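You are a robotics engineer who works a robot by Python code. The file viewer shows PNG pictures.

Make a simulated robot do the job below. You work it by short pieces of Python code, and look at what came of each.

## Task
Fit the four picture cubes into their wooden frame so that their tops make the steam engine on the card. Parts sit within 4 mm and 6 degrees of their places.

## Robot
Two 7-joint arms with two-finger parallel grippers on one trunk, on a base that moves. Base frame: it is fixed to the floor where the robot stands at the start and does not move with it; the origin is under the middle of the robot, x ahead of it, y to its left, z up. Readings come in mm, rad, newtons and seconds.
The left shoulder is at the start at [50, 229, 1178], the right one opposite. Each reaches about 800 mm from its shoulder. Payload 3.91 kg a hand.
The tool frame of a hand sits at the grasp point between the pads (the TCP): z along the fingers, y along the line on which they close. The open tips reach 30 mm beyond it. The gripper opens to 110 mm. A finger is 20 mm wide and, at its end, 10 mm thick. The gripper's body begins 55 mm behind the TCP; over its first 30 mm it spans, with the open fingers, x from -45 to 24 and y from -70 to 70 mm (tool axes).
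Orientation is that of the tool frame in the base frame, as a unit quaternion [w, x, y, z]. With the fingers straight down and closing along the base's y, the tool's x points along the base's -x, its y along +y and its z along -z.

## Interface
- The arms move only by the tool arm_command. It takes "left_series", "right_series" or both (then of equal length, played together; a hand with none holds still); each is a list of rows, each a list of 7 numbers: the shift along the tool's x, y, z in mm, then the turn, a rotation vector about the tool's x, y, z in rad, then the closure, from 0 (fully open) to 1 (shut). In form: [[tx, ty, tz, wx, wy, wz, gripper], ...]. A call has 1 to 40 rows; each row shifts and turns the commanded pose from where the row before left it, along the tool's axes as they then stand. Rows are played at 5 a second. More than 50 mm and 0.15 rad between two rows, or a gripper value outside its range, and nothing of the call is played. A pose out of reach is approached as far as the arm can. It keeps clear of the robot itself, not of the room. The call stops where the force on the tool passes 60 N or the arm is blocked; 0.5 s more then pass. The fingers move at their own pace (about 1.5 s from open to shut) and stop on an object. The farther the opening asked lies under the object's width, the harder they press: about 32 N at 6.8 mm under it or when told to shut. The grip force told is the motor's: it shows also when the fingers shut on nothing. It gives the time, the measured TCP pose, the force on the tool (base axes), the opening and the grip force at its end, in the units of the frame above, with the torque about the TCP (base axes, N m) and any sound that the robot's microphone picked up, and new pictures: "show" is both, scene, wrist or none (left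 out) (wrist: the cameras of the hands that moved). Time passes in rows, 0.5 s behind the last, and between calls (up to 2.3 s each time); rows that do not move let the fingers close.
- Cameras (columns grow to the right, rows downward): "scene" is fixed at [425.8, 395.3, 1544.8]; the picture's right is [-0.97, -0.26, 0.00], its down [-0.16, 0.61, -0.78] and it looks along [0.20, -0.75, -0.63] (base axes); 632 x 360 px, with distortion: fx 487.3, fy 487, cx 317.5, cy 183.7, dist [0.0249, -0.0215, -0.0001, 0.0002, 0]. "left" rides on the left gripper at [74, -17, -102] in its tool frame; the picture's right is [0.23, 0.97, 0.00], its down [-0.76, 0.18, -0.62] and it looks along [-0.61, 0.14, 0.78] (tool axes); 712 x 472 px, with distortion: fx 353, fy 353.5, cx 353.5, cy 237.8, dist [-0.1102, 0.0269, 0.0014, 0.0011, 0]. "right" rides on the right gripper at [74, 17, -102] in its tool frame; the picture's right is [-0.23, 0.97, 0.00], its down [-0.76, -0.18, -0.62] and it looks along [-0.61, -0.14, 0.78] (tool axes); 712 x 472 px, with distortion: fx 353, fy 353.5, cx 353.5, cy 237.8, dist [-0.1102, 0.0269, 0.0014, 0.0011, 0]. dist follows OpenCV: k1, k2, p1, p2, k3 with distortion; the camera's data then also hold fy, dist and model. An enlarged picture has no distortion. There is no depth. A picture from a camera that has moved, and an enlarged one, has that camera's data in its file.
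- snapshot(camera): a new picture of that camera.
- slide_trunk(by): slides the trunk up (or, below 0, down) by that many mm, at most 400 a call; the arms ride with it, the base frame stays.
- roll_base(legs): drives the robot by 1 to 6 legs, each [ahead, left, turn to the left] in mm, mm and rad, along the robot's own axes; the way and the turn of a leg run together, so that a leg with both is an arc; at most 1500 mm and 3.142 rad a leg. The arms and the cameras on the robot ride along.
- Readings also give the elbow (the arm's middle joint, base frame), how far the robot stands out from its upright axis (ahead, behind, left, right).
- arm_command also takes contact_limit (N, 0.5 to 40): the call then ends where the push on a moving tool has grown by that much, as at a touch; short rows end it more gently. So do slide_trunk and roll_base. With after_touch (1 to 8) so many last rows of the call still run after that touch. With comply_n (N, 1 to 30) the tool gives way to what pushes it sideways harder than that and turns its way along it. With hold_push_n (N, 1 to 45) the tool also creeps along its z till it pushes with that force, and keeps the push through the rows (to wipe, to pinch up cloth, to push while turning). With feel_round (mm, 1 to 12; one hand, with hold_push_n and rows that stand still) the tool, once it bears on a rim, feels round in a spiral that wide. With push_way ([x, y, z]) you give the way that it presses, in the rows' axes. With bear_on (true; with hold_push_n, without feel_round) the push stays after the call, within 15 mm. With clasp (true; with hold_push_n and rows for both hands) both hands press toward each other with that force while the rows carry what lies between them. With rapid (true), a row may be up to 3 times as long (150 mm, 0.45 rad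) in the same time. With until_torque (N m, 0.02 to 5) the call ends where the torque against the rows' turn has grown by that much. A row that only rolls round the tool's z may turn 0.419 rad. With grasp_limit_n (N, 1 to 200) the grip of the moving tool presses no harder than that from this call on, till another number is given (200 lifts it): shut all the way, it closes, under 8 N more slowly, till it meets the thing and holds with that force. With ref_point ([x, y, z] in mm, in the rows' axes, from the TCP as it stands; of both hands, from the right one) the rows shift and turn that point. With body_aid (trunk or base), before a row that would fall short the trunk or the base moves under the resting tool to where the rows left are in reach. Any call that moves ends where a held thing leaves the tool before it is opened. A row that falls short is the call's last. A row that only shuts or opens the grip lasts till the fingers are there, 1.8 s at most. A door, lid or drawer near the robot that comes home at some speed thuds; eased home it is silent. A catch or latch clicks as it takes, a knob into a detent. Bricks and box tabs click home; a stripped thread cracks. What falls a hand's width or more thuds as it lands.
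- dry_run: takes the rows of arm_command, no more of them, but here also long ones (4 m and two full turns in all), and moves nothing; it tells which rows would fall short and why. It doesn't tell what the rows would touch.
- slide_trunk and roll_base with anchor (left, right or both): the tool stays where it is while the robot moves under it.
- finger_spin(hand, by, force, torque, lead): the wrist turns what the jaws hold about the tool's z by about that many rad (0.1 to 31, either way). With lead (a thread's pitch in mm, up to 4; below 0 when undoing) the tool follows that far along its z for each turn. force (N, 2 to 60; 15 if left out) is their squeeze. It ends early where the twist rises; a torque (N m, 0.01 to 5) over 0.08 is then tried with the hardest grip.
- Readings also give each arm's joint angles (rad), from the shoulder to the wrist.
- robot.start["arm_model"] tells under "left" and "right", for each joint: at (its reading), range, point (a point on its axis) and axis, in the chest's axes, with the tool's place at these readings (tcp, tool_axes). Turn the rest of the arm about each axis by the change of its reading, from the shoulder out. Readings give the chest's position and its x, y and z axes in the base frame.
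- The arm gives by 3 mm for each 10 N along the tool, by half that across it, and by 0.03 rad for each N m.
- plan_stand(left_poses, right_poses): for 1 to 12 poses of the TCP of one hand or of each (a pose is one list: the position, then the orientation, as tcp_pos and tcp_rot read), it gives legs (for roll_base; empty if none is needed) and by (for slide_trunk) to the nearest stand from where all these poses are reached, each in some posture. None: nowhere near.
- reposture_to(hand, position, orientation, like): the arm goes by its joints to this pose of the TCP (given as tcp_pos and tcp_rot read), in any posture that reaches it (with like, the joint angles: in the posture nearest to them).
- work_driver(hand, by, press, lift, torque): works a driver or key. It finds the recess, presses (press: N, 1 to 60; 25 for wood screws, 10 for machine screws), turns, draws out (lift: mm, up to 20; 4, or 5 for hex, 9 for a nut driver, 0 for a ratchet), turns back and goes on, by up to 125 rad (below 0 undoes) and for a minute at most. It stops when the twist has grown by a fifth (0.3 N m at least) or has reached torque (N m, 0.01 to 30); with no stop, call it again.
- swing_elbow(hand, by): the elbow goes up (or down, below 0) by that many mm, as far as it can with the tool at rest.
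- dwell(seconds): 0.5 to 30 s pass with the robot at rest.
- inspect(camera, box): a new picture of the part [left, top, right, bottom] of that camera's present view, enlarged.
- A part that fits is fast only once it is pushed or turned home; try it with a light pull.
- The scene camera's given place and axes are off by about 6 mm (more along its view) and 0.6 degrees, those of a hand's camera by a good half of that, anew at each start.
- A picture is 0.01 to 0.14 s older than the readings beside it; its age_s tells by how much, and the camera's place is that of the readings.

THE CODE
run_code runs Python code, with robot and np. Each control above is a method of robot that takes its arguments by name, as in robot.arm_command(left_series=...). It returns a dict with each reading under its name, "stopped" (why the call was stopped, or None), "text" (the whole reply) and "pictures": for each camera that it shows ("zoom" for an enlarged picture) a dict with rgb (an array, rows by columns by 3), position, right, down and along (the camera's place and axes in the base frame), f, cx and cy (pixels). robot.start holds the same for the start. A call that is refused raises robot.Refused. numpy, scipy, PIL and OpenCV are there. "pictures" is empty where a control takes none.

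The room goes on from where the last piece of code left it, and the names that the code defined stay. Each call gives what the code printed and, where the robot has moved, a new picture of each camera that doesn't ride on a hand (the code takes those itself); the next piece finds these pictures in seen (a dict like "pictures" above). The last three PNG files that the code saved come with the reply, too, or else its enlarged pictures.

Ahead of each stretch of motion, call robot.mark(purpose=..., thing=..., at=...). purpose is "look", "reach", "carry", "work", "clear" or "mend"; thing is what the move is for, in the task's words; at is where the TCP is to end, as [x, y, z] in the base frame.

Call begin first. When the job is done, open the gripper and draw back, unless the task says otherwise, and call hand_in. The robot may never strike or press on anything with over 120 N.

Request:
begin()

```text
The code runs in /workdir/runs/start0.
t: 0.0
left_tcp_pos: [351.1, -31.1, 1136.2]
left_tcp_rot: [0.0, 0.0, 1.0, 0.0]
left_wrist_force: [-0.2, 0.5, -1.0]
left_ft_torque: [-0.04, 0.02, 0.03]
left_gripper_width: 110.0
left_gripper_force: 0.0
left_joint angles: [1.957, 0.19, -1.497, 1.738, -1.171, 1.646, -1.562]
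left_elbow: [336.6, 265.8, 1295.6]
right_tcp_pos: [300.8, -375.4, 1110.1]
right_tcp_rot: [0.001, 0.0, 1.0, 0.0]
right_wrist_force: [-0.5, 0.3, -0.7]
right_ft_torque: [-0.03, 0.02, -0.02]
right_gripper_width: 110.1
right_gripper_force: 0.0
right_joint angles: [0.834, 1.508, -0.351, 2.19, -1.309, 1.986, -2.429]
right_elbow: [81.3, -537.3, 1176.2]
trunk travel left (down, up): [-398.0, 105.0]
robot x, y, heading: [2.5, -2.9, 0.002]
stands out: [407.0, 295.0, 316.0, 602.0]
chest position: [-0.2, 0.3, 1178.0]
chest axes: [[1.0, 0.0, 0.0], [0.0, 1.0, 0.0], [0.0, 0.0, 1.0]]
at 0 s; pictures: scene
```

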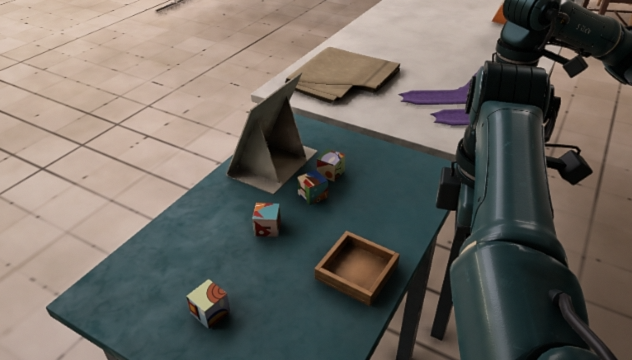

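```python
from PIL import Image
import json
def save(p,name,scale=1):
    im=Image.fromarray(p['rgb'])
    if scale!=1: im=im.resize((int(im.width*scale),int(im.height*scale)),Image.LANCZOS)
    im.save(name)
print(robot.start.keys())
print({k:v for k,v in robot.start['pictures']['scene'].items() if k!='rgb'})
print(robot.start['arm_model'])
L0=robot.snapshot(camera='left'); R0=robot.snapshot(camera='right')
print(L0['text'])
print({k:v for k,v in L0['pictures']['left'].items() if k!='rgb'})
print({k:v for k,v in R0['pictures']['right'].items() if k!='rgb'})
save(L0['pictures']['left'],'l0.png'); save(R0['pictures']['right'],'r0.png')
Z=robot.inspect(camera='scene',box=[160,120,420,340])
print({k:(v if k!='rgb' else v.shape) for k,v in Z['pictures']['zoom'].items()})
save(Z['pictures']['zoom'],'z0.png')
```

```text
dict_keys(['stopped', 'text', 't', 'left_tcp_pos', 'left_tcp_rot', 'left_wrist_force', 'left_ft_torque', 'left_gripper_width', 'left_gripper_force', 'left_joint angles', 'left_elbow', 'right_tcp_pos', 'right_tcp_rot', 'right_wrist_force', 'right_ft_torque', 'right_gripper_width', 'right_gripper_force', 'right_joint angles', 'right_elbow', 'trunk travel left (down, up)', 'robot x, y, heading', 'stands out', 'chest position', 'chest axes', 'pictures', 'arm_model'])
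{'position': array([ 425.8,  395.3, 1544.8]), 'right': array([-0.9666, -0.2564,  0.    ]), 'down': array([-0.1611,  0.6073, -0.778 ]), 'along': array([ 0.1995, -0.7519, -0.6283]), 'f': 487.3, 'cx': 317.5, 'cy': 183.7, 'fy': 487.0, 'dist': array([ 0.0249, -0.0215, -0.0001,  0.0002,  0.    ]), 'model': 'radial', 'age_s': 0.068}
{'left': {'at': [1.95686, 0.19007, -1.49732, 1.73887, -1.17129, 1.64585, -1.56259], 'range': [[-1.15192, 2.96706], [-0.40143, 2.56563], [-2.56563, 2.56563], [0.03491, 2.51327], [-2.86234, 2.86234], [-2.00713, 2.00713], [-3.00197, 3.00197]], 'point': [[50.0, 164.6, 0.0], [50.0, 229.0, 0.0], [134.6, 246.6, 34.4], [335.0, 268.0, 117.4], [352.7, 172.7, 132.3], [351.2, -30.7, 147.6], [351.1, -30.7, 92.6]], 'axis': [[0.0, -1.0, 0.0], [-0.3765, 0.0, 0.9264], [-0.9098, -0.1888, -0.3697], [0.3883, -0.072, -0.9187], [0.0074, 0.9972, -0.075], [1.0, -0.0075, -0.0002], [0.0002, 0.0, 1.0]], 'slides': [False, False, False, False, False, False, False], 'tcp': [351.1, -30.7, -42.4], 'tool_axes': [[-1.0, -0.0007, 0.0002], [-0.0007, 1.0, 0.0], [-0.0002, 0.0, -1.0]]}, 'right': {'at': [0.83497, 1.50779, -0.35064, 2.19091, -1.30935, 1.98653, -2.42985], 'range': [[-1.15192, 2.96706], [-0.40143, 2.56563], [-2.56563, 2.56563], [0.03491, 2.51327], [-2.86234, 2.86234], [-2.00713, 2.00713], [-3.00197, 3.00197]], 'point': [[50.0, -164.6, 0.0], [50.0, -229.0, 0.0], [54.3, -321.8, -3.9], [82.1, -538.0, -3.8], [159.7, -496.6, 39.7], [301.0, -374.7, 122.1], [301.0, -374.7, 67.1]], 'axis': [[0.0, -1.0, 0.0], [-0.6712, 0.0, -0.7413], [0.0466, -0.998, -0.0422], [-0.4643, -0.0591, 0.8837], [0.6926, 0.5976, 0.4039], [-0.6532, 0.7572, -0.0001], [0.0, -0.0001, -1.0]], 'slides': [False, False, False, False, False, False, False], 'tcp': [301.0, -374.7, -67.9], 'tool_axes': [[-1.0, 0.0, 0.0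], [0.0, 1.0, -0.0001], [0.0, -0.0001, -1.0]]}}
taken
{'position': array([ 278.1,  -48.5, 1237.6]), 'right': array([-2.284e-01,  9.736e-01,  5.000e-04]), 'down': array([0.7617, 0.1784, 0.6229]), 'along': array([ 0.6064,  0.1426, -0.7822]), 'f': 353.0, 'cx': 353.5, 'cy': 237.8, 'fy': 353.5, 'dist': array([-0.1102,  0.0269,  0.0014,  0.0011,  0.    ]), 'model': 'radial', 'age_s': 0.092}
{'position': array([ 227.5, -356.7, 1211.8]), 'right': array([ 2.271e-01,  9.739e-01, -7.000e-04]), 'down': array([ 0.7613, -0.177 ,  0.6237]), 'along': array([ 0.6073, -0.1422, -0.7816]), 'f': 353.0, 'cx': 353.5, 'cy': 237.8, 'fy': 353.5, 'dist': array([-0.1102,  0.0269,  0.0014,  0.0011,  0.    ]), 'model': 'radial', 'age_s': 0.072}
{'position': array([ 425.8,  395.3, 1544.8]), 'right': array([-0.9666, -0.2564,  0.    ]), 'down': array([-0.1611,  0.6073, -0.778 ]), 'along': array([ 0.1995, -0.7519, -0.6283]), 'f': 792.6, 'cx': 360.4, 'cy': 103.6, 'age_s': 0.068, 'rgb': (357, 632, 3)}
at 0 s; pictures: l0.png, r0.png, z0.png
```

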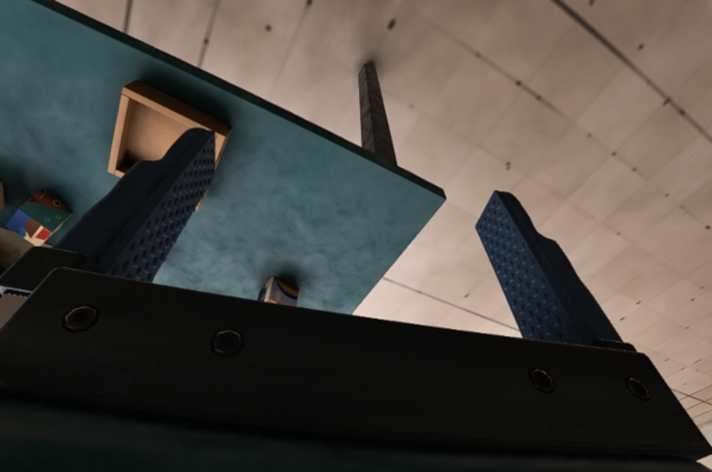

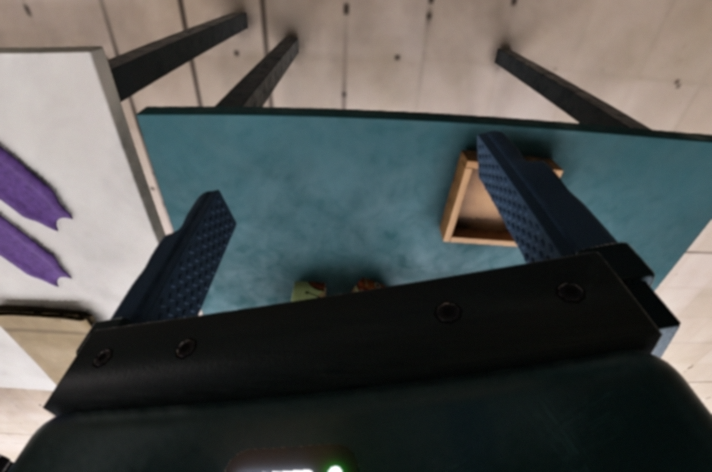

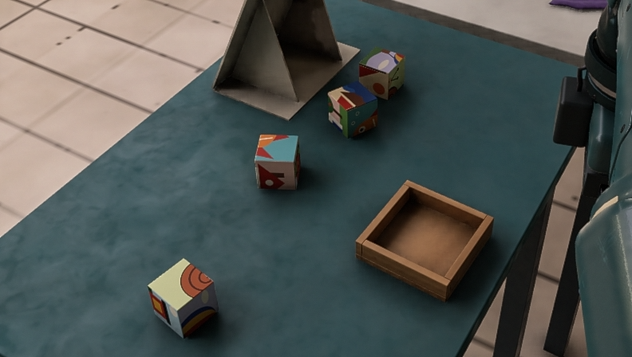

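```python
def zoom(cam,box):
    Z=robot.inspect(camera=cam,box=box)
    return Z['pictures']['zoom']
za=zoom('scene',[200,60,360,200]); save(za,'za.png',2)
zb=zoom('scene',[275,145,375,210]); save(zb,'zb.png',2)
zc=zoom('scene',[215,190,315,246]); save(zc,'zc.png',2)
for z in (za,zb,zc): print(z['f'],z['cx'],z['cy'],z['rgb'].shape)
```

```text
1245.2 411.5 315.7 (357, 632, 3)
2677.9 274.7 212.6 (357, 632, 3)
3080.7 647.5 -38.4 (357, 632, 3)
at 0 s; pictures: za.png, zb.png, zc.png
```

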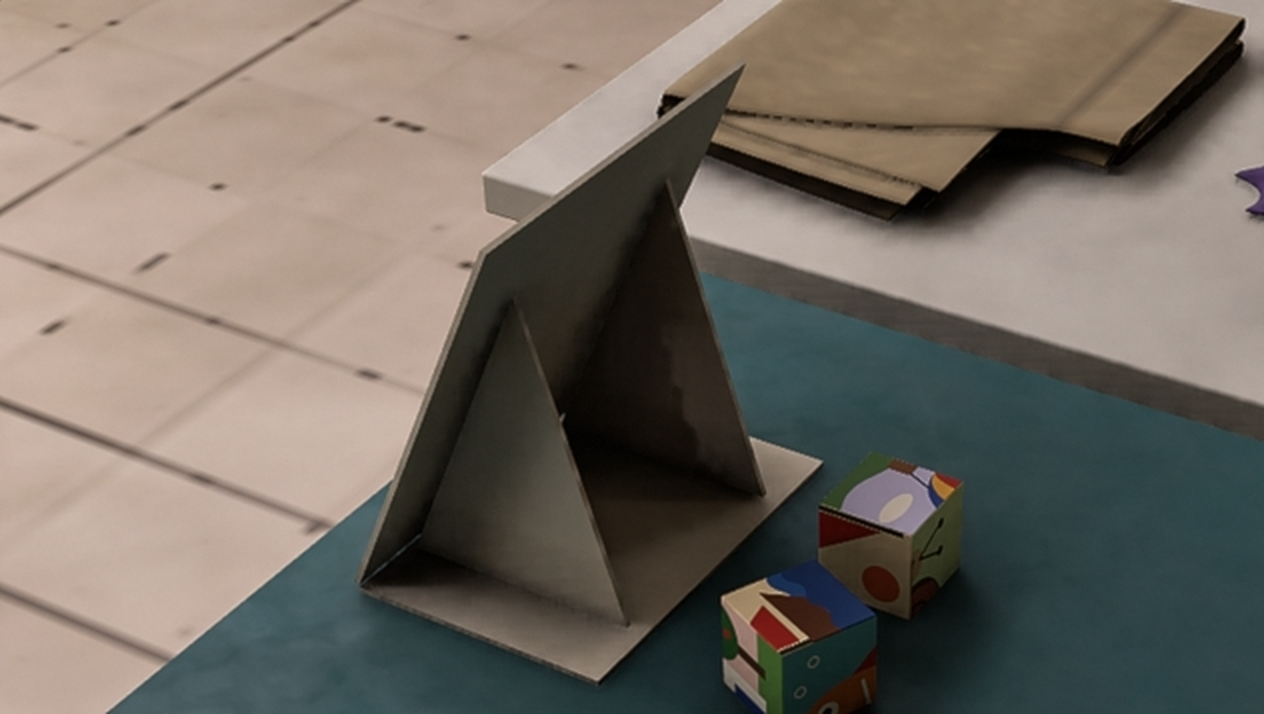

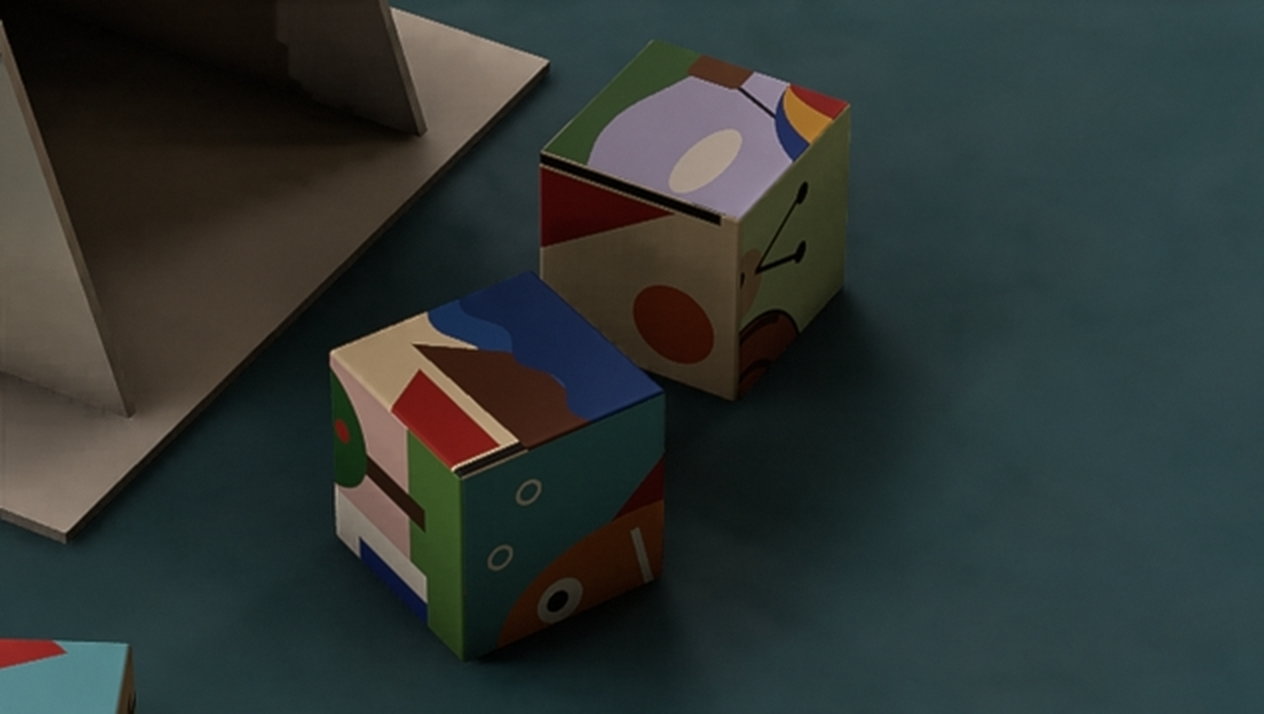

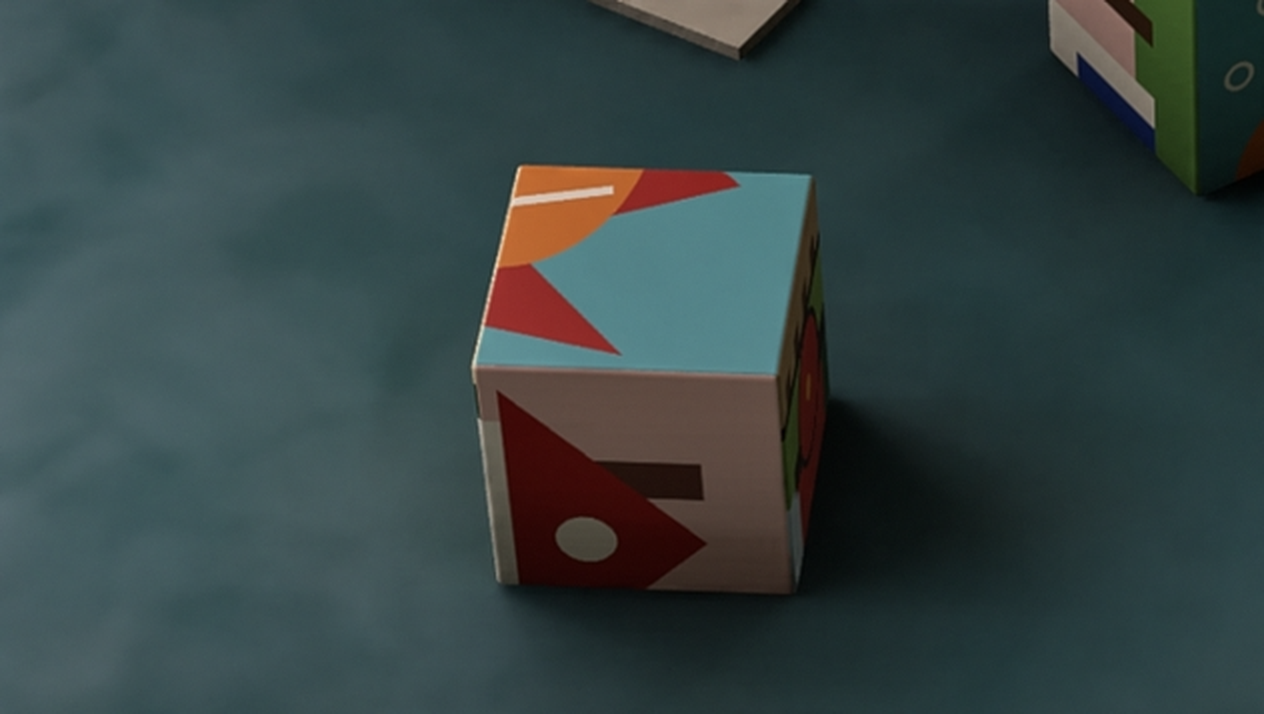

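```python
zd=zoom('scene',[160,274,260,334]); save(zd,'zd.png',2)
ze=zoom('scene',[290,225,425,310]); save(ze,'ze.png',2)
zf=zoom('scene',[240,198,300,240]); save(zf,'zf.png',2)
for z in (zd,ze,zf): print(z['f'],z['cx'],z['cy'],z['rgb'].shape)
```

```text
2905.9 955.2 -537.3 (357, 632, 3)
2051.9 147.8 -173.8 (357, 632, 3)
4148.1 720.0 -122.0 (357, 632, 3)
at 0 s; pictures: zd.png, ze.png, zf.png
```

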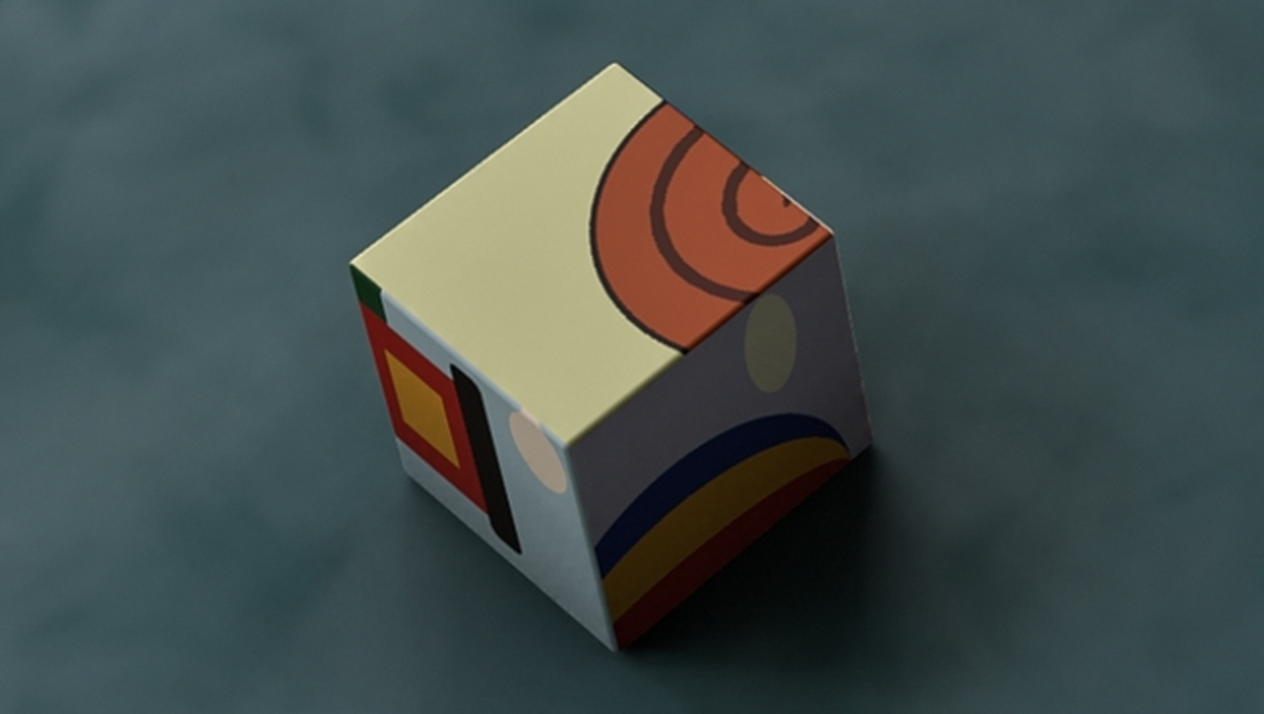

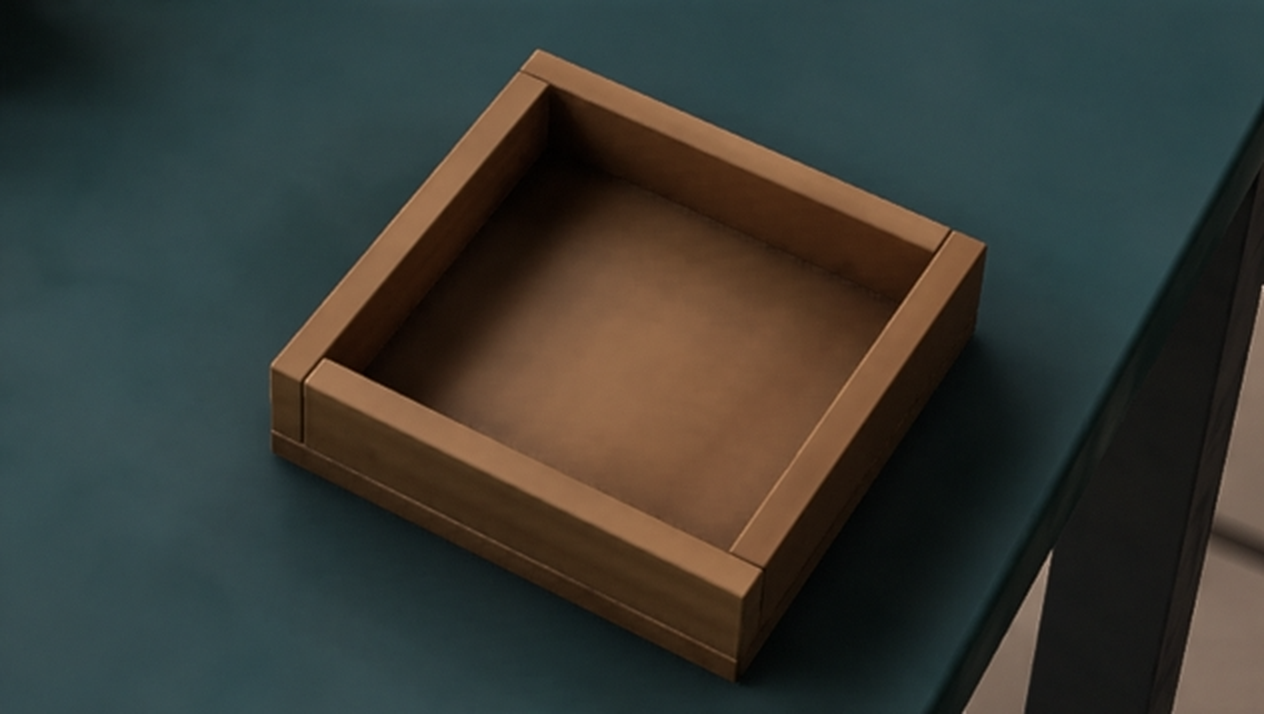

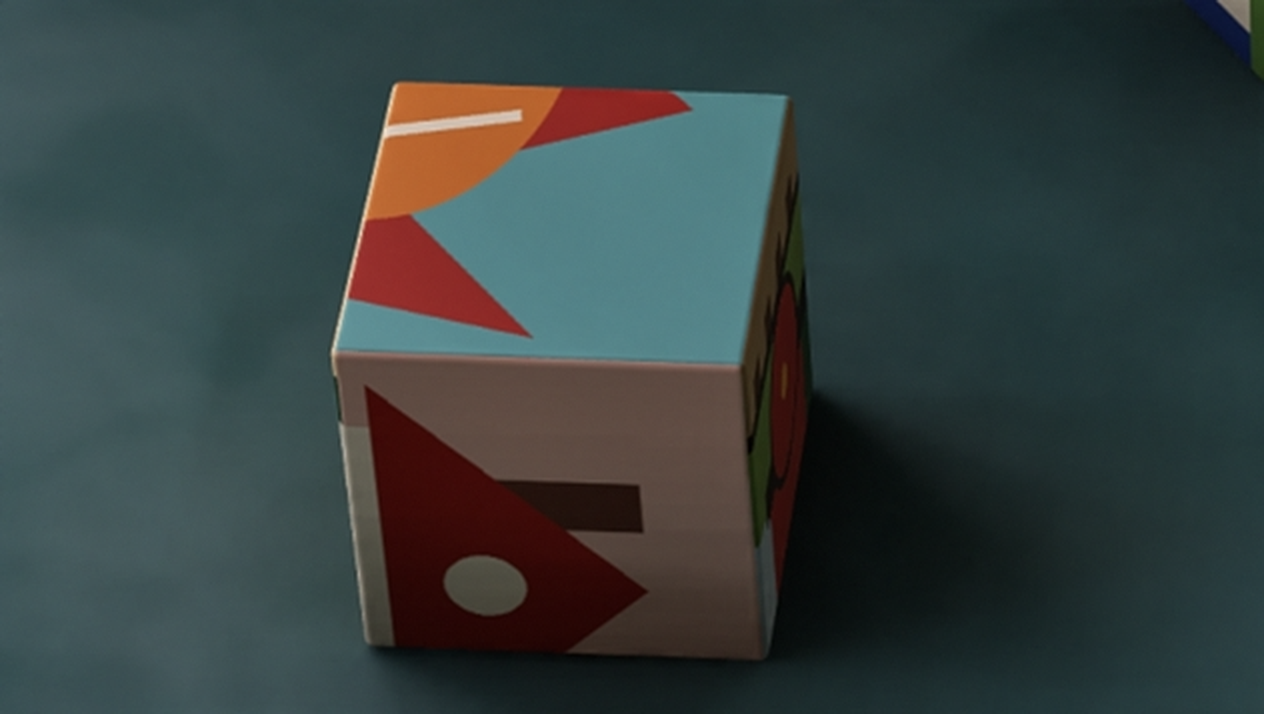

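```python
zl1=zoom('left',[0,170,120,260]); save(zl1,'zl1.png',1.5)
zr1=zoom('right',[280,250,400,320]); save(zr1,'zr1.png',1.5)
zl2=zoom('left',[80,60,270,220]); save(zl2,'zl2.png',2)
for z in (zl1,zr1,zl2): print(z['f'],z['cx'],z['cy'],z['rgb'].shape)
```

```text
1678.8 1875.7 361.1 (475, 712, 3)
2075.4 436.8 -42.2 (475, 712, 3)
944.5 870.3 522.5 (475, 712, 3)
at 0 s; pictures: zl1.png, zr1.png, zl2.png
```

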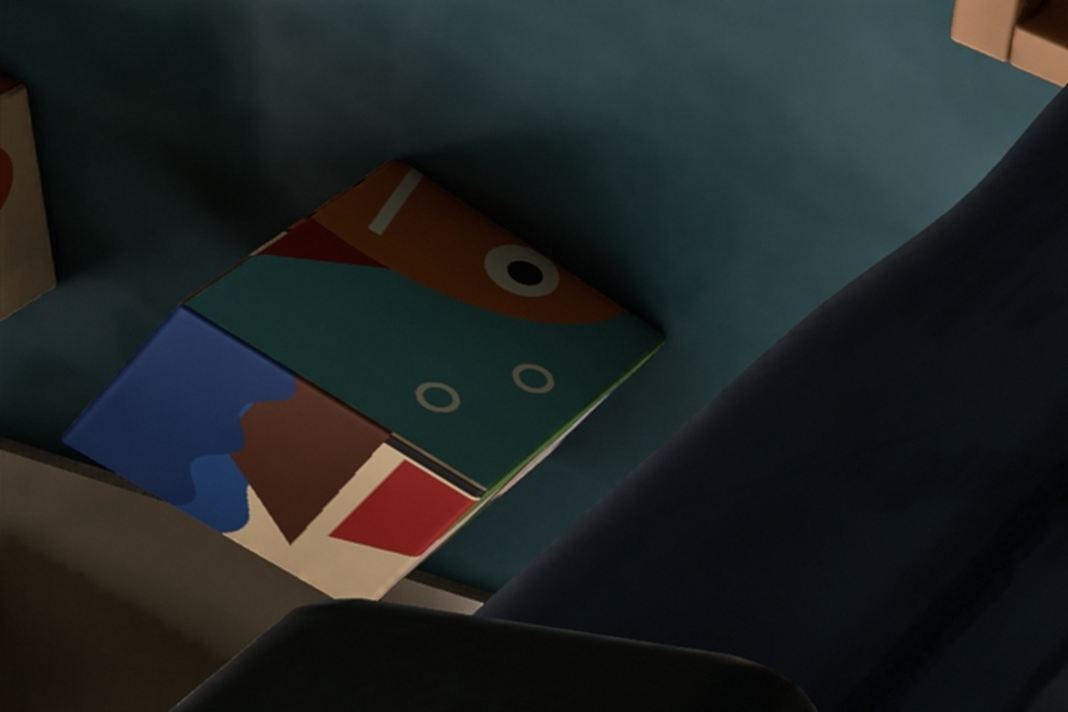

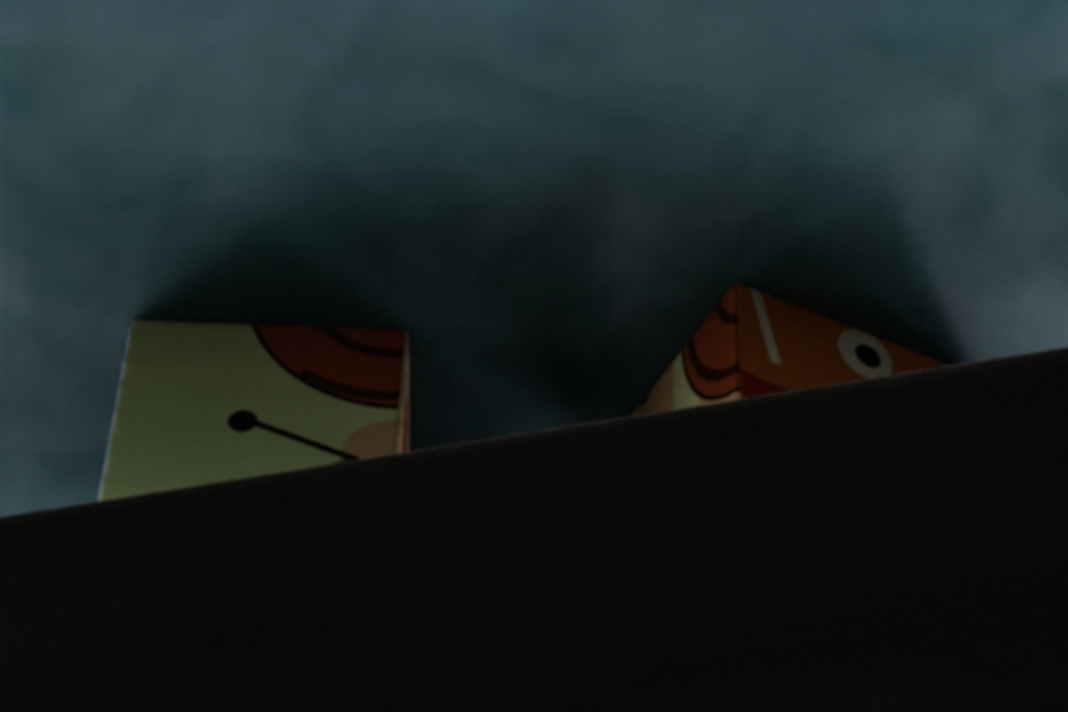

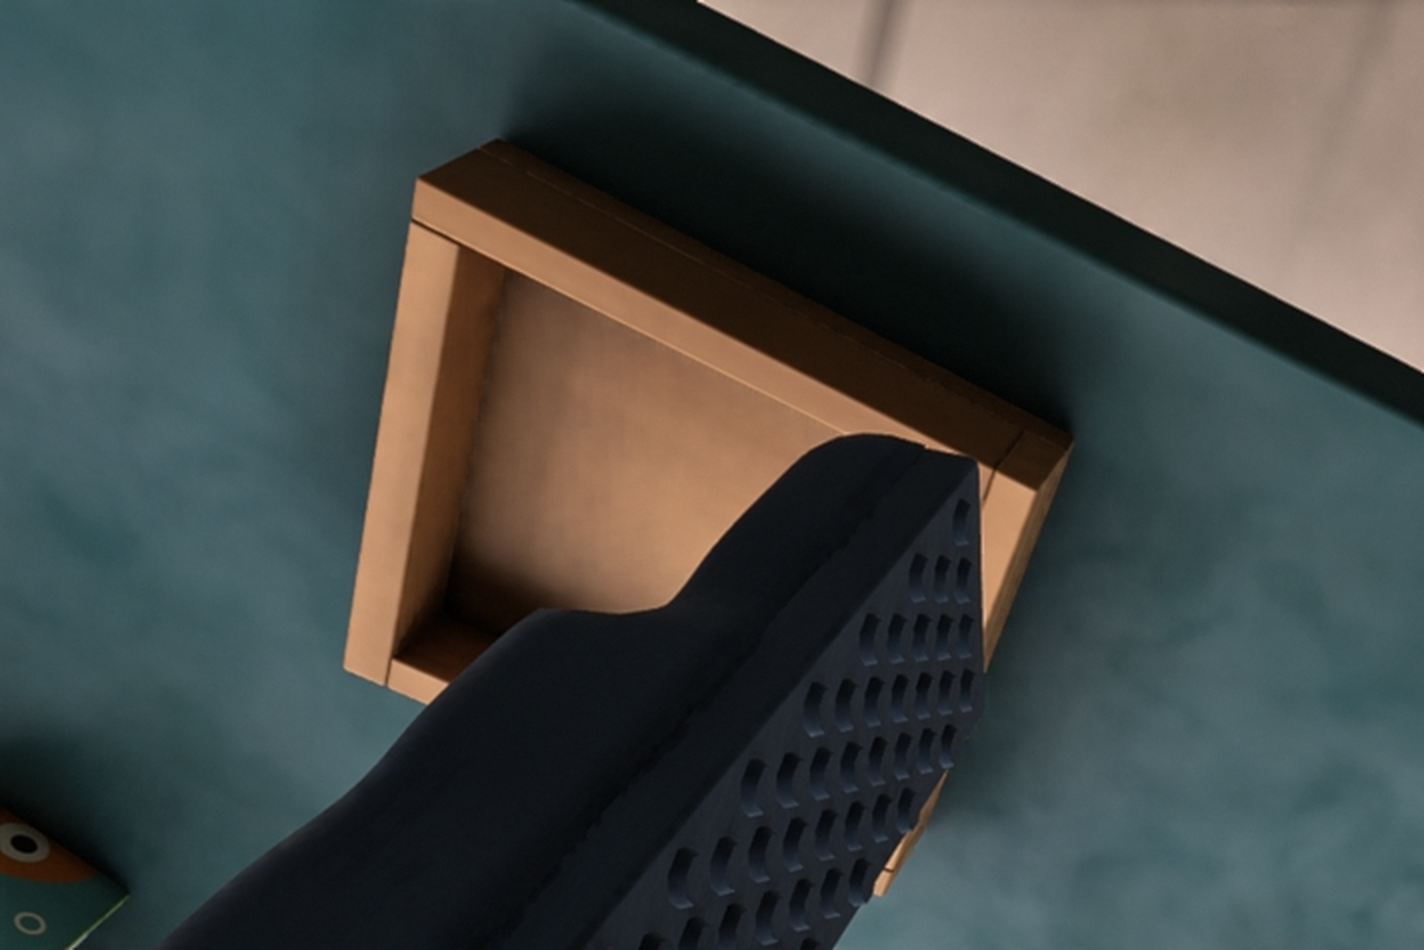

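```python
import cv2
from scipy.spatial.transform import Rotation as Rot, Slerp
from scipy.optimize import least_squares
def camR(p): 
    M=np.array([p['right'],p['down'],p['along']],float).T
    U,_,Vt=np.linalg.svd(M); return U@Vt
def ray(p,u,v,scale=1):
    if scale!=1: u=(u+0.5)/scale-0.5; v=(v+0.5)/scale-0.5
    f=p['f']; fy=p.get('fy',f)
    if 'dist' in p:
        K=np.array([[f,0,p['cx']],[0,fy,p['cy']],[0,0,1.]])
        x,y=cv2.undistortPoints(np.array([[[u,v]]],float),K,np.array(p['dist'],float))[0,0]
    else: x=(u-p['cx'])/f; y=(v-p['cy'])/fy
    d=camR(p)@np.array([x,y,1.]); return np.array(p['position'],float),d/np.linalg.norm(d)
def proj(p,X,scale=1):
    X=np.atleast_2d(np.array(X,float)); Y=(X-p['position'])@camR(p)
    x=Y[:,0]/Y[:,2]; y=Y[:,1]/Y[:,2]
    if 'dist' in p:
        k1,k2,p1,p2,k3=p['dist']; r2=x*x+y*y; g=1+k1*r2+k2*r2*r2+k3*r2**3
        x,y=x*g+2*p1*x*y+p2*(r2+2*x*x), y*g+p1*(r2+2*y*y)+2*p2*x*y
    uv=np.stack([p['f']*x+p['cx'],p.get('fy',p['f'])*y+p['cy']],1)
    return (uv+0.5)*scale-0.5
def tri(rays):
    A=np.zeros((3,3)); b=np.zeros(3)
    for o,d in rays:
        P=np.eye(3)-np.outer(d,d); A+=P; b+=P@o
    X=np.linalg.solve(A,b)
    return X,[round(float(np.linalg.norm(np.cross(X-o,d))),1) for o,d in rays]
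def onz(p,u,v,z,scale=1):
    o,d=ray(p,u,v,scale); return o+d*(z-o[2])/d[2]
np.set_printoptions(precision=3,suppress=True,linewidth=160)
print(tri([ray(ze,986,245,2),ray(zl2,417,179,2)]))
print(tri([ray(ze,539,49,2),ray(zl2,344,668,2)]))
print(tri([ray(ze,742,597,2),ray(zl2,1036,488,2)]))
print(tri([ray(ze,738,682,2),ray(zl2,1073,436,2)]))
print(tri([ray(ze,272,366,2),ray(zl2,882,896,2)]))
print('C')
print(tri([ray(zb,464,659,2),ray(zl1,665,339,1.5)]))
print(tri([ray(zb,664,391,2),ray(zl1,182,305,1.5)]))
print(tri([ray(zb,532,271,2),ray(zl1,62,440,1.5)]))
print(tri([ray(zb,662,577,2),ray(zl1,394,158,1.5),ray(zr1,737,283,1.5)]))
print('D')
print(tri([ray(zb,737,400,2),ray(zr1,407,329,1.5),ray(zl1,23,85,1.5)]))
print(tri([ray(zb,843,287,2),ray(zr1,134,320,1.5)]))
zr2=zoom('right',[285,272,330,302]); save(zr2,'zr2.png',1.5)
zr3=zoom('right',[420,135,590,255]); save(zr3,'zr3.png',2)
zg=zoom('scene',[295,165,335,190]); save(zg,'zg.png',2)
```

```text
(array([ 438.448, -287.166,  829.114]), [1.1, 1.1])
(array([ 553.826, -319.689,  835.588]), [0.5, 0.5])
(array([ 474.27 , -163.791,  836.568]), [2.6, 2.6])
(array([ 473.086, -163.354,  808.444]), [2.6, 2.6])
(array([ 588.866, -198.943,  840.588]), [0.5, 0.5])
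C
(array([ 657.597, -408.307,  808.962]), [1.4, 1.4])
(array([ 624.999, -447.412,  857.964]), [2.4, 2.4])
(array([ 661.355, -478.391,  859.758]), [2.8, 2.8])
(array([ 618.529, -435.773,  816.189]), [3.4, 5.1, 3.9])
D
(array([ 616.671, -496.75 ,  816.524]), [3.5, 4.2, 5.2])
(array([ 606.019, -543.84 ,  812.007]), [2.0, 2.0])
at 0 s; pictures: zr2.png, zr3.png, zg.png
```

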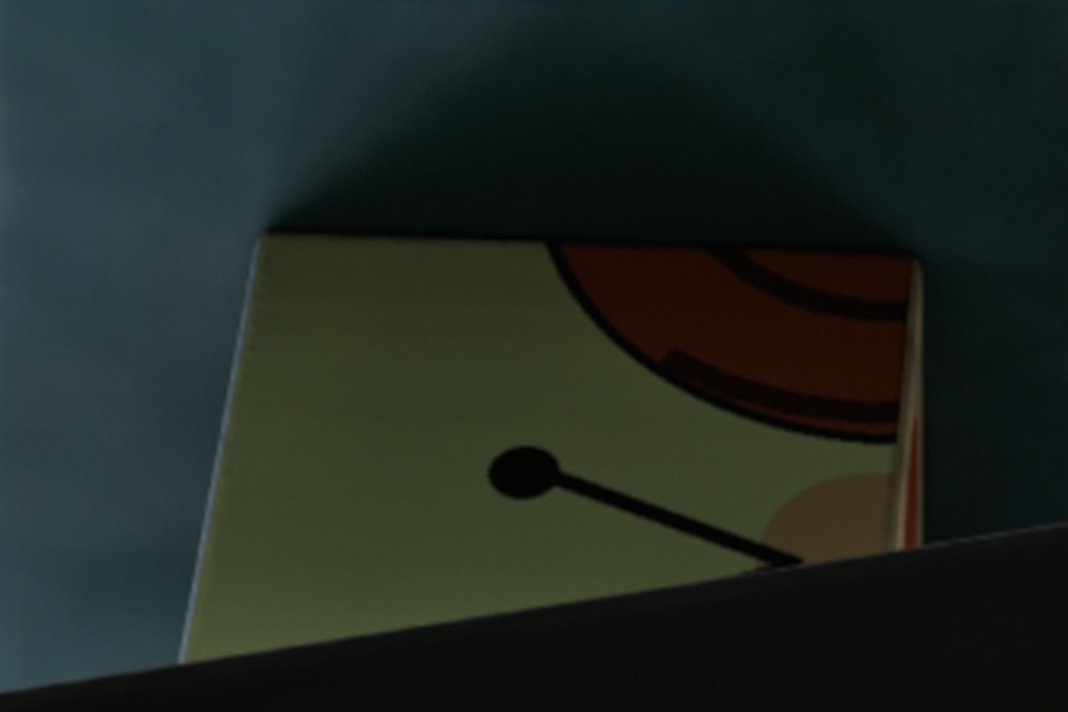

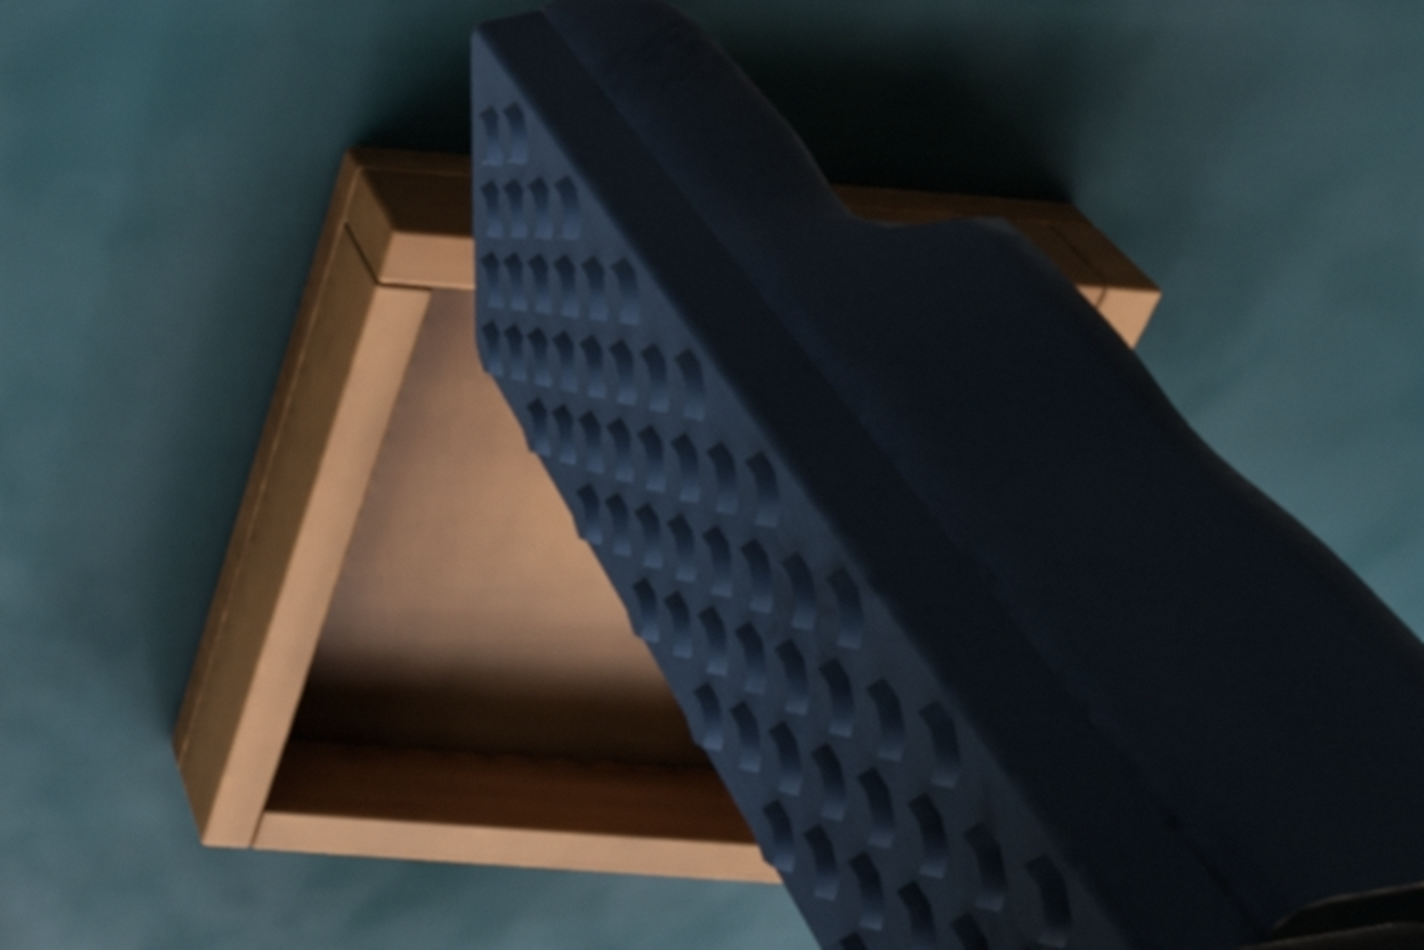

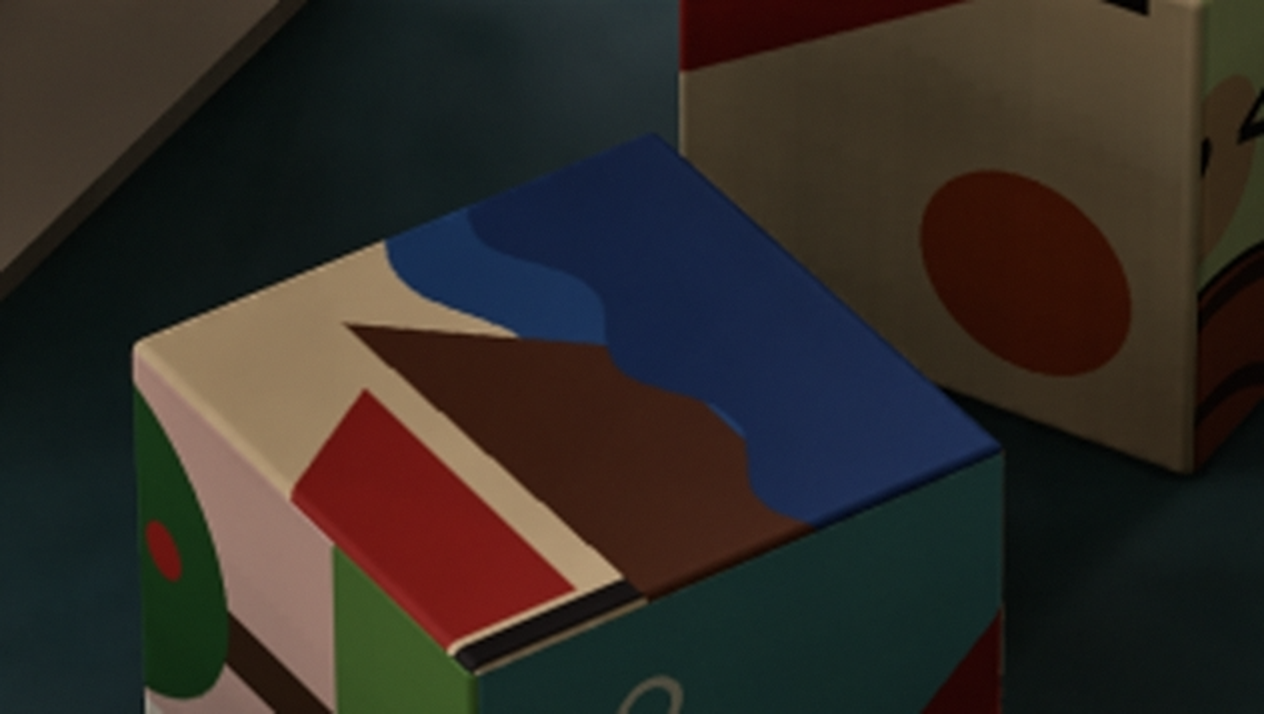

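```python
S0=robot.start['pictures']['scene']
def q2R(q): return Rot.from_quat([q[1],q[2],q[3],q[0]]).as_matrix()
def R2q(R):
    x,y,z,w=Rot.from_matrix(R).as_quat(); return [w,x,y,z]
def Rz(a): return Rot.from_rotvec([0,0,a]).as_matrix()
zt=808
for n,(u,v) in dict(farleft=(46,308),nearright=(455,160),nearedge=(367,359),nearedge2=(440,222),farright=(283,107),leftedge=(135,359)).items():
    print(n,onz(S0,u,v,zt))
pl=L0['pictures']['left']; pr=R0['pictures']['right']
print('near-left corner',onz(pl,445,199,zt),'near edge',onz(pl,45,0,zt),'left edge',onz(pl,354,313,zt),'leg',onz(pl,367,66,0))
print('near-right corner',onz(pr,138,113,zt),onz(pr,711,141,zt),'legs',onz(pr,293,38,0),onz(pr,502,52,0),onz(pr,243,20,0))
print('white table',onz(pr,95,52,840))
print('stand base',[onz(za,u,v,zt+3,2) for u,v in [(359,584),(598,680),(823,461)]])
for n,z,pts in [('A',zd,[(615,62),(834,232),(567,447),(349,263)]),('B',zf,[(394,82),(792,96),(742,364),(332,349)]),('C',zb,[(532,271),(664,391),(460,476),(330,352)]),('D',zb,[(654,40),(851,103),(738,220),(541,152)])]:
    P=np.array([onz(z,u,v,zt+48,2) for u,v in pts]); print(n,P.mean(0),P[:,:2].tolist(),np.linalg.norm(P-np.roll(P,1,0),axis=1))
```

```text
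farleft [1045.064  -11.443  808.   ]
nearright [ 344.877 -669.781  808.   ]
nearedge [461.369 -59.324 808.   ]
nearedge2 [ 366.254 -426.167  808.   ]
farright [ 852.886 -812.697  808.   ]
leftedge [833.648  38.821 808.   ]
near-left corner [511.432 141.917 808.   ] near edge [ 364.829 -373.927  808.   ] left edge [786.809  71.976 808.   ] leg [523.222  54.965   0.   ]
near-right corner [ 297.175 -637.639  808.   ] [488.57   59.892 808.   ] legs [ 351.984 -580.428    0.   ] [535.265  58.352   0.   ] [ 263.922 -713.255    0.   ]
white table [ 223.167 -624.361  840.   ]
stand base [array([ 883.861, -461.091,  811.   ]), array([ 749.62 , -422.534,  811.   ]), array([ 694.775, -617.582,  811.   ])]
A [752.722 -79.959 856.   ] [[764.311213144877, -113.15765057095928], [719.4413918894824, -91.80218663058525], [741.1147714761275, -46.59668389411178], [786.0213029069093, -68.27779090703461]] [49.855 49.693 50.133 49.866]
B [ 725.652 -313.148  856.   ] [[755.2264637641911, -332.1328226310406], [705.9045618881423, -342.4513067056543], [696.2566864938565, -294.1229552077754], [745.2191272185291, -283.884148759458]] [49.276 50.39  49.282 50.022]
C [ 659.793 -443.586  856.   ] [[661.5698157528664, -478.59571302821865], [624.6600516158064, -446.10160365992607], [657.9234478308216, -408.72927194400137], [695.0189113659058, -440.9186308405115]] [50.383 49.175 50.031 49.114]
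D [ 640.188 -538.076  856.   ] [[657.25609523055, -568.390439733462], [609.2502536715614, -555.9325283643236], [623.4626589001398, -507.4212456816171], [670.7824703857234, -520.5579837657128]] [49.708 49.596 50.55  49.109]
at 0 s; pictures: none, as the robot has not moved
```

```python
# point bundle: cameras scene/left/right offsets, table z, cube size, cube poses, frame
def corr(p,d):
    q=dict(p); R=camR(p); R2=R@Rot.from_rotvec(d[3:]).as_matrix()
    q['position']=np.array(p['position'])+R@d[:3]; q['right'],q['down'],q['along']=R2.T; return q
def boxpt(c,s,sx,sy,z): return np.r_[c[:2]+Rz(c[2])[:2,:2]@np.array([sx,sy])*s/2,z]
obs=[]
def add(cam,z,sc,obj,lst):
    for (u,v,sx,sy,top) in lst: obs.append((cam,z,sc,obj,u,v,sx,sy,top))
add(0,zd,2,'A',[(615,62,1,-1,1),(834,232,-1,-1,1),(567,447,-1,1,1),(349,263,1,1,1),(617,654,-1,1,0),(873,444,-1,-1,0),(404,471,1,1,0)])
add(0,zf,2,'B',[(394,81,1,-1,1),(793,96,-1,-1,1),(742,364,-1,1,1),(331,349,1,1,1),(366,646,1,1,0),(768,661,-1,1,0)])
add(0,zb,2,'C',[(532,271,1,-1,1),(665,391,-1,-1,1),(460,476,-1,1,1),(330,352,1,1,1),(464,660,-1,1,0),(662,577,-1,-1,0),(336,536,1,1,0)])
add(0,zb,2,'D',[(654,40,1,-1,1),(851,103,-1,-1,1),(738,220,-1,1,1),(541,152,1,1,1),(737,401,-1,1,0),(844,286,-1,-1,0)])
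add(0,ze,2,'F',[(539,49,1,-1,1),(986,245,-1,-1,1),(742,597,-1,1,1),(271,366,1,1,1),(738,682,-1,1,0),(272,450,1,1,0)])
add(1,zl2,2,'F',[(417,179,-1,-1,1),(344,668,1,-1,1),(1036,488,-1,1,1),(1073,436,-1,1,0),(883,896,1,1,1),(497,138,-1,-1,0)])
add(1,zl1,1.5,'C',[(666,339,-1,1,0),(182,305,-1,-1,1),(61,440,1,-1,1),(394,158,-1,-1,0)])
add(1,zl1,1.5,'D',[(23,85,-1,1,0),(56,288,1,1,0)])
add(2,zr1,1.5,'C',[(737,283,-1,-1,0)])
add(2,zr1,1.5,'D',[(407,329,-1,1,0),(133,320,-1,-1,0)])
add(2,zr3,2,'F',[(392,232,-1,-1,1),(202,846,1,-1,1),(1161,290,-1,1,1),(346,148,-1,-1,0),(1072,203,-1,1,0),(173,748,1,-1,0)])
names='ABCDF'
def unpack(x):
    return x[:18].reshape(3,6),x[18],x[19],x[20],x[21],dict(zip(names,x[22:].reshape(5,3)))
def res(x):
    cams,zt,s,fs,fh,P=unpack(x); r=[]
    for cam,z,sc,obj,u,v,sx,sy,top in obs:
        X=boxpt(P[obj],fs if obj=='F' else s,sx,sy,zt+top*(fh if obj=='F' else s))
        r+=list((proj(corr(z,cams[cam]),X,sc)[0]-[u,v])/2.0)
    r+=list(cams[0]/[4,4,7,.007,.007,.007])+list(cams[1]/[2,2,3,.004,.004,.004])+list(cams[2]/[2,2,3,.004,.004,.004])
    return np.array(r)
x0=np.r_[np.zeros(18),808,49,124,28,752,-80,-.45,725,-313,.2,660,-443,-.72,640,-538,-.26,514,-242,-.28]
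sol=least_squares(res,x0,x_scale='jac')
cams,zt,cs,fs,fh,P=unpack(sol.x)
sd=np.sqrt(np.diag(np.linalg.inv(sol.jac.T@sol.jac)))
print(cams,zt,cs,fs,fh,sd[18:25]); 
for k in P: print(k,P[k],np.degrees(P[k][2]))
print(np.abs(sol.fun).max(),np.sqrt((sol.fun**2).mean()))
AM=robot.start['arm_model']
def fk(hand,q,full=False):
    m=AM[hand]; R=np.eye(3); t=np.zeros(3); pts=[];axs=[]
    for i in range(7):
        a=np.array(m['axis'][i]); a=a/np.linalg.norm(a); p=np.array(m['point'][i])
        pts.append(R@p+t); axs.append(R@a)
        Ri=cv2.Rodrigues(a*(q[i]-m['at'][i]))[0]
        t=t+R@(p-Ri@p); R=R@Ri
    tcp=R@np.array(m['tcp'])+t; Rt=R@np.array(m['tool_axes']).T
    return (tcp,Rt,np.array(pts),np.array(axs)) if full else (tcp,Rt)
for h in AM:
    p=np.array(AM[h]['point']); print(h,np.linalg.norm(p[3]-p[1]),np.linalg.norm(p[5]-p[3]))
    q=np.array(AM[h]['at']); 
    for e in (0.035,0.3,0.6,1.0,2.5):
        q[3]=e; pp=fk(h,q,True)[2]; print(e,np.linalg.norm(pp[5]-pp[1]))
```

```text
[[ 5.999  1.871 -9.696  0.002 -0.001  0.001]
 [-0.95   0.1    5.811 -0.002  0.001  0.004]
 [ 0.002  0.996 -3.465 -0.002 -0.002 -0.   ]] 818.533863761281 49.65089981675443 120.01522429083951 29.355345114192176 [3.523 0.355 0.82  0.39  3.691 2.018 0.005]
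A [743.157 -70.289  -0.451] -25.820944298472842
B [ 716.34  -301.78     0.204] 11.687996476136759
C [ 651.12  -431.424   -0.723] -41.44774117674162
D [ 631.563 -525.122   -0.274] -15.717784599478728
F [ 507.287 -232.007   -0.309] -17.7037203437794
1.9370298913230701 0.6395741387204926
left 310.69077874954706 300.65955830473774
0.035 610.6502245543061
0.3 609.1628550010527
0.6 594.6040091417788
1.0 554.5263851945969
2.5 230.44568366506414
right 310.686095601332 300.7239764302142
0.035 610.7084618347794
0.3 609.224890235573
0.6 594.6689796563811
1.0 554.5929044577974
2.5 230.49319891503475
at 0 s; pictures: none, as the robot has not moved
```

```python
zF=zoom('scene',[310,228,404,308]); print(zF['f'])
zF1=zoom('scene',[305,250,360,285]); zF2=zoom('scene',[345,275,400,308]);zF3=zoom('scene',[340,228,402,262])
def enh(p,g=0.6):
    return dict(p,rgb=(255*(p['rgb']/255.)**g).astype(np.uint8))
save(enh(zF1),'a.png',2); save(enh(zF2),'b.png',2); save(enh(zF3),'c.png',2)
zc_=corr(ze,cams[0])
I=np.array([onz(zc_,u,v,zt+fh,2) for u,v in [(549,85),(934,254),(730,551),(325,358)]])
O=np.array([onz(zc_,u,v,zt+fh,2) for u,v in [(539,49),(986,245),(742,597),(271,366)]])
print(np.linalg.norm(I-np.roll(I,1,0),axis=1),np.linalg.norm(O-np.roll(O,1,0),axis=1))
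```

```text
2181.0
[102.267 102.322 101.544 102.297] [120.21  119.453 120.041 119.14 ]
at 0 s; pictures: a.png, b.png, c.png
```

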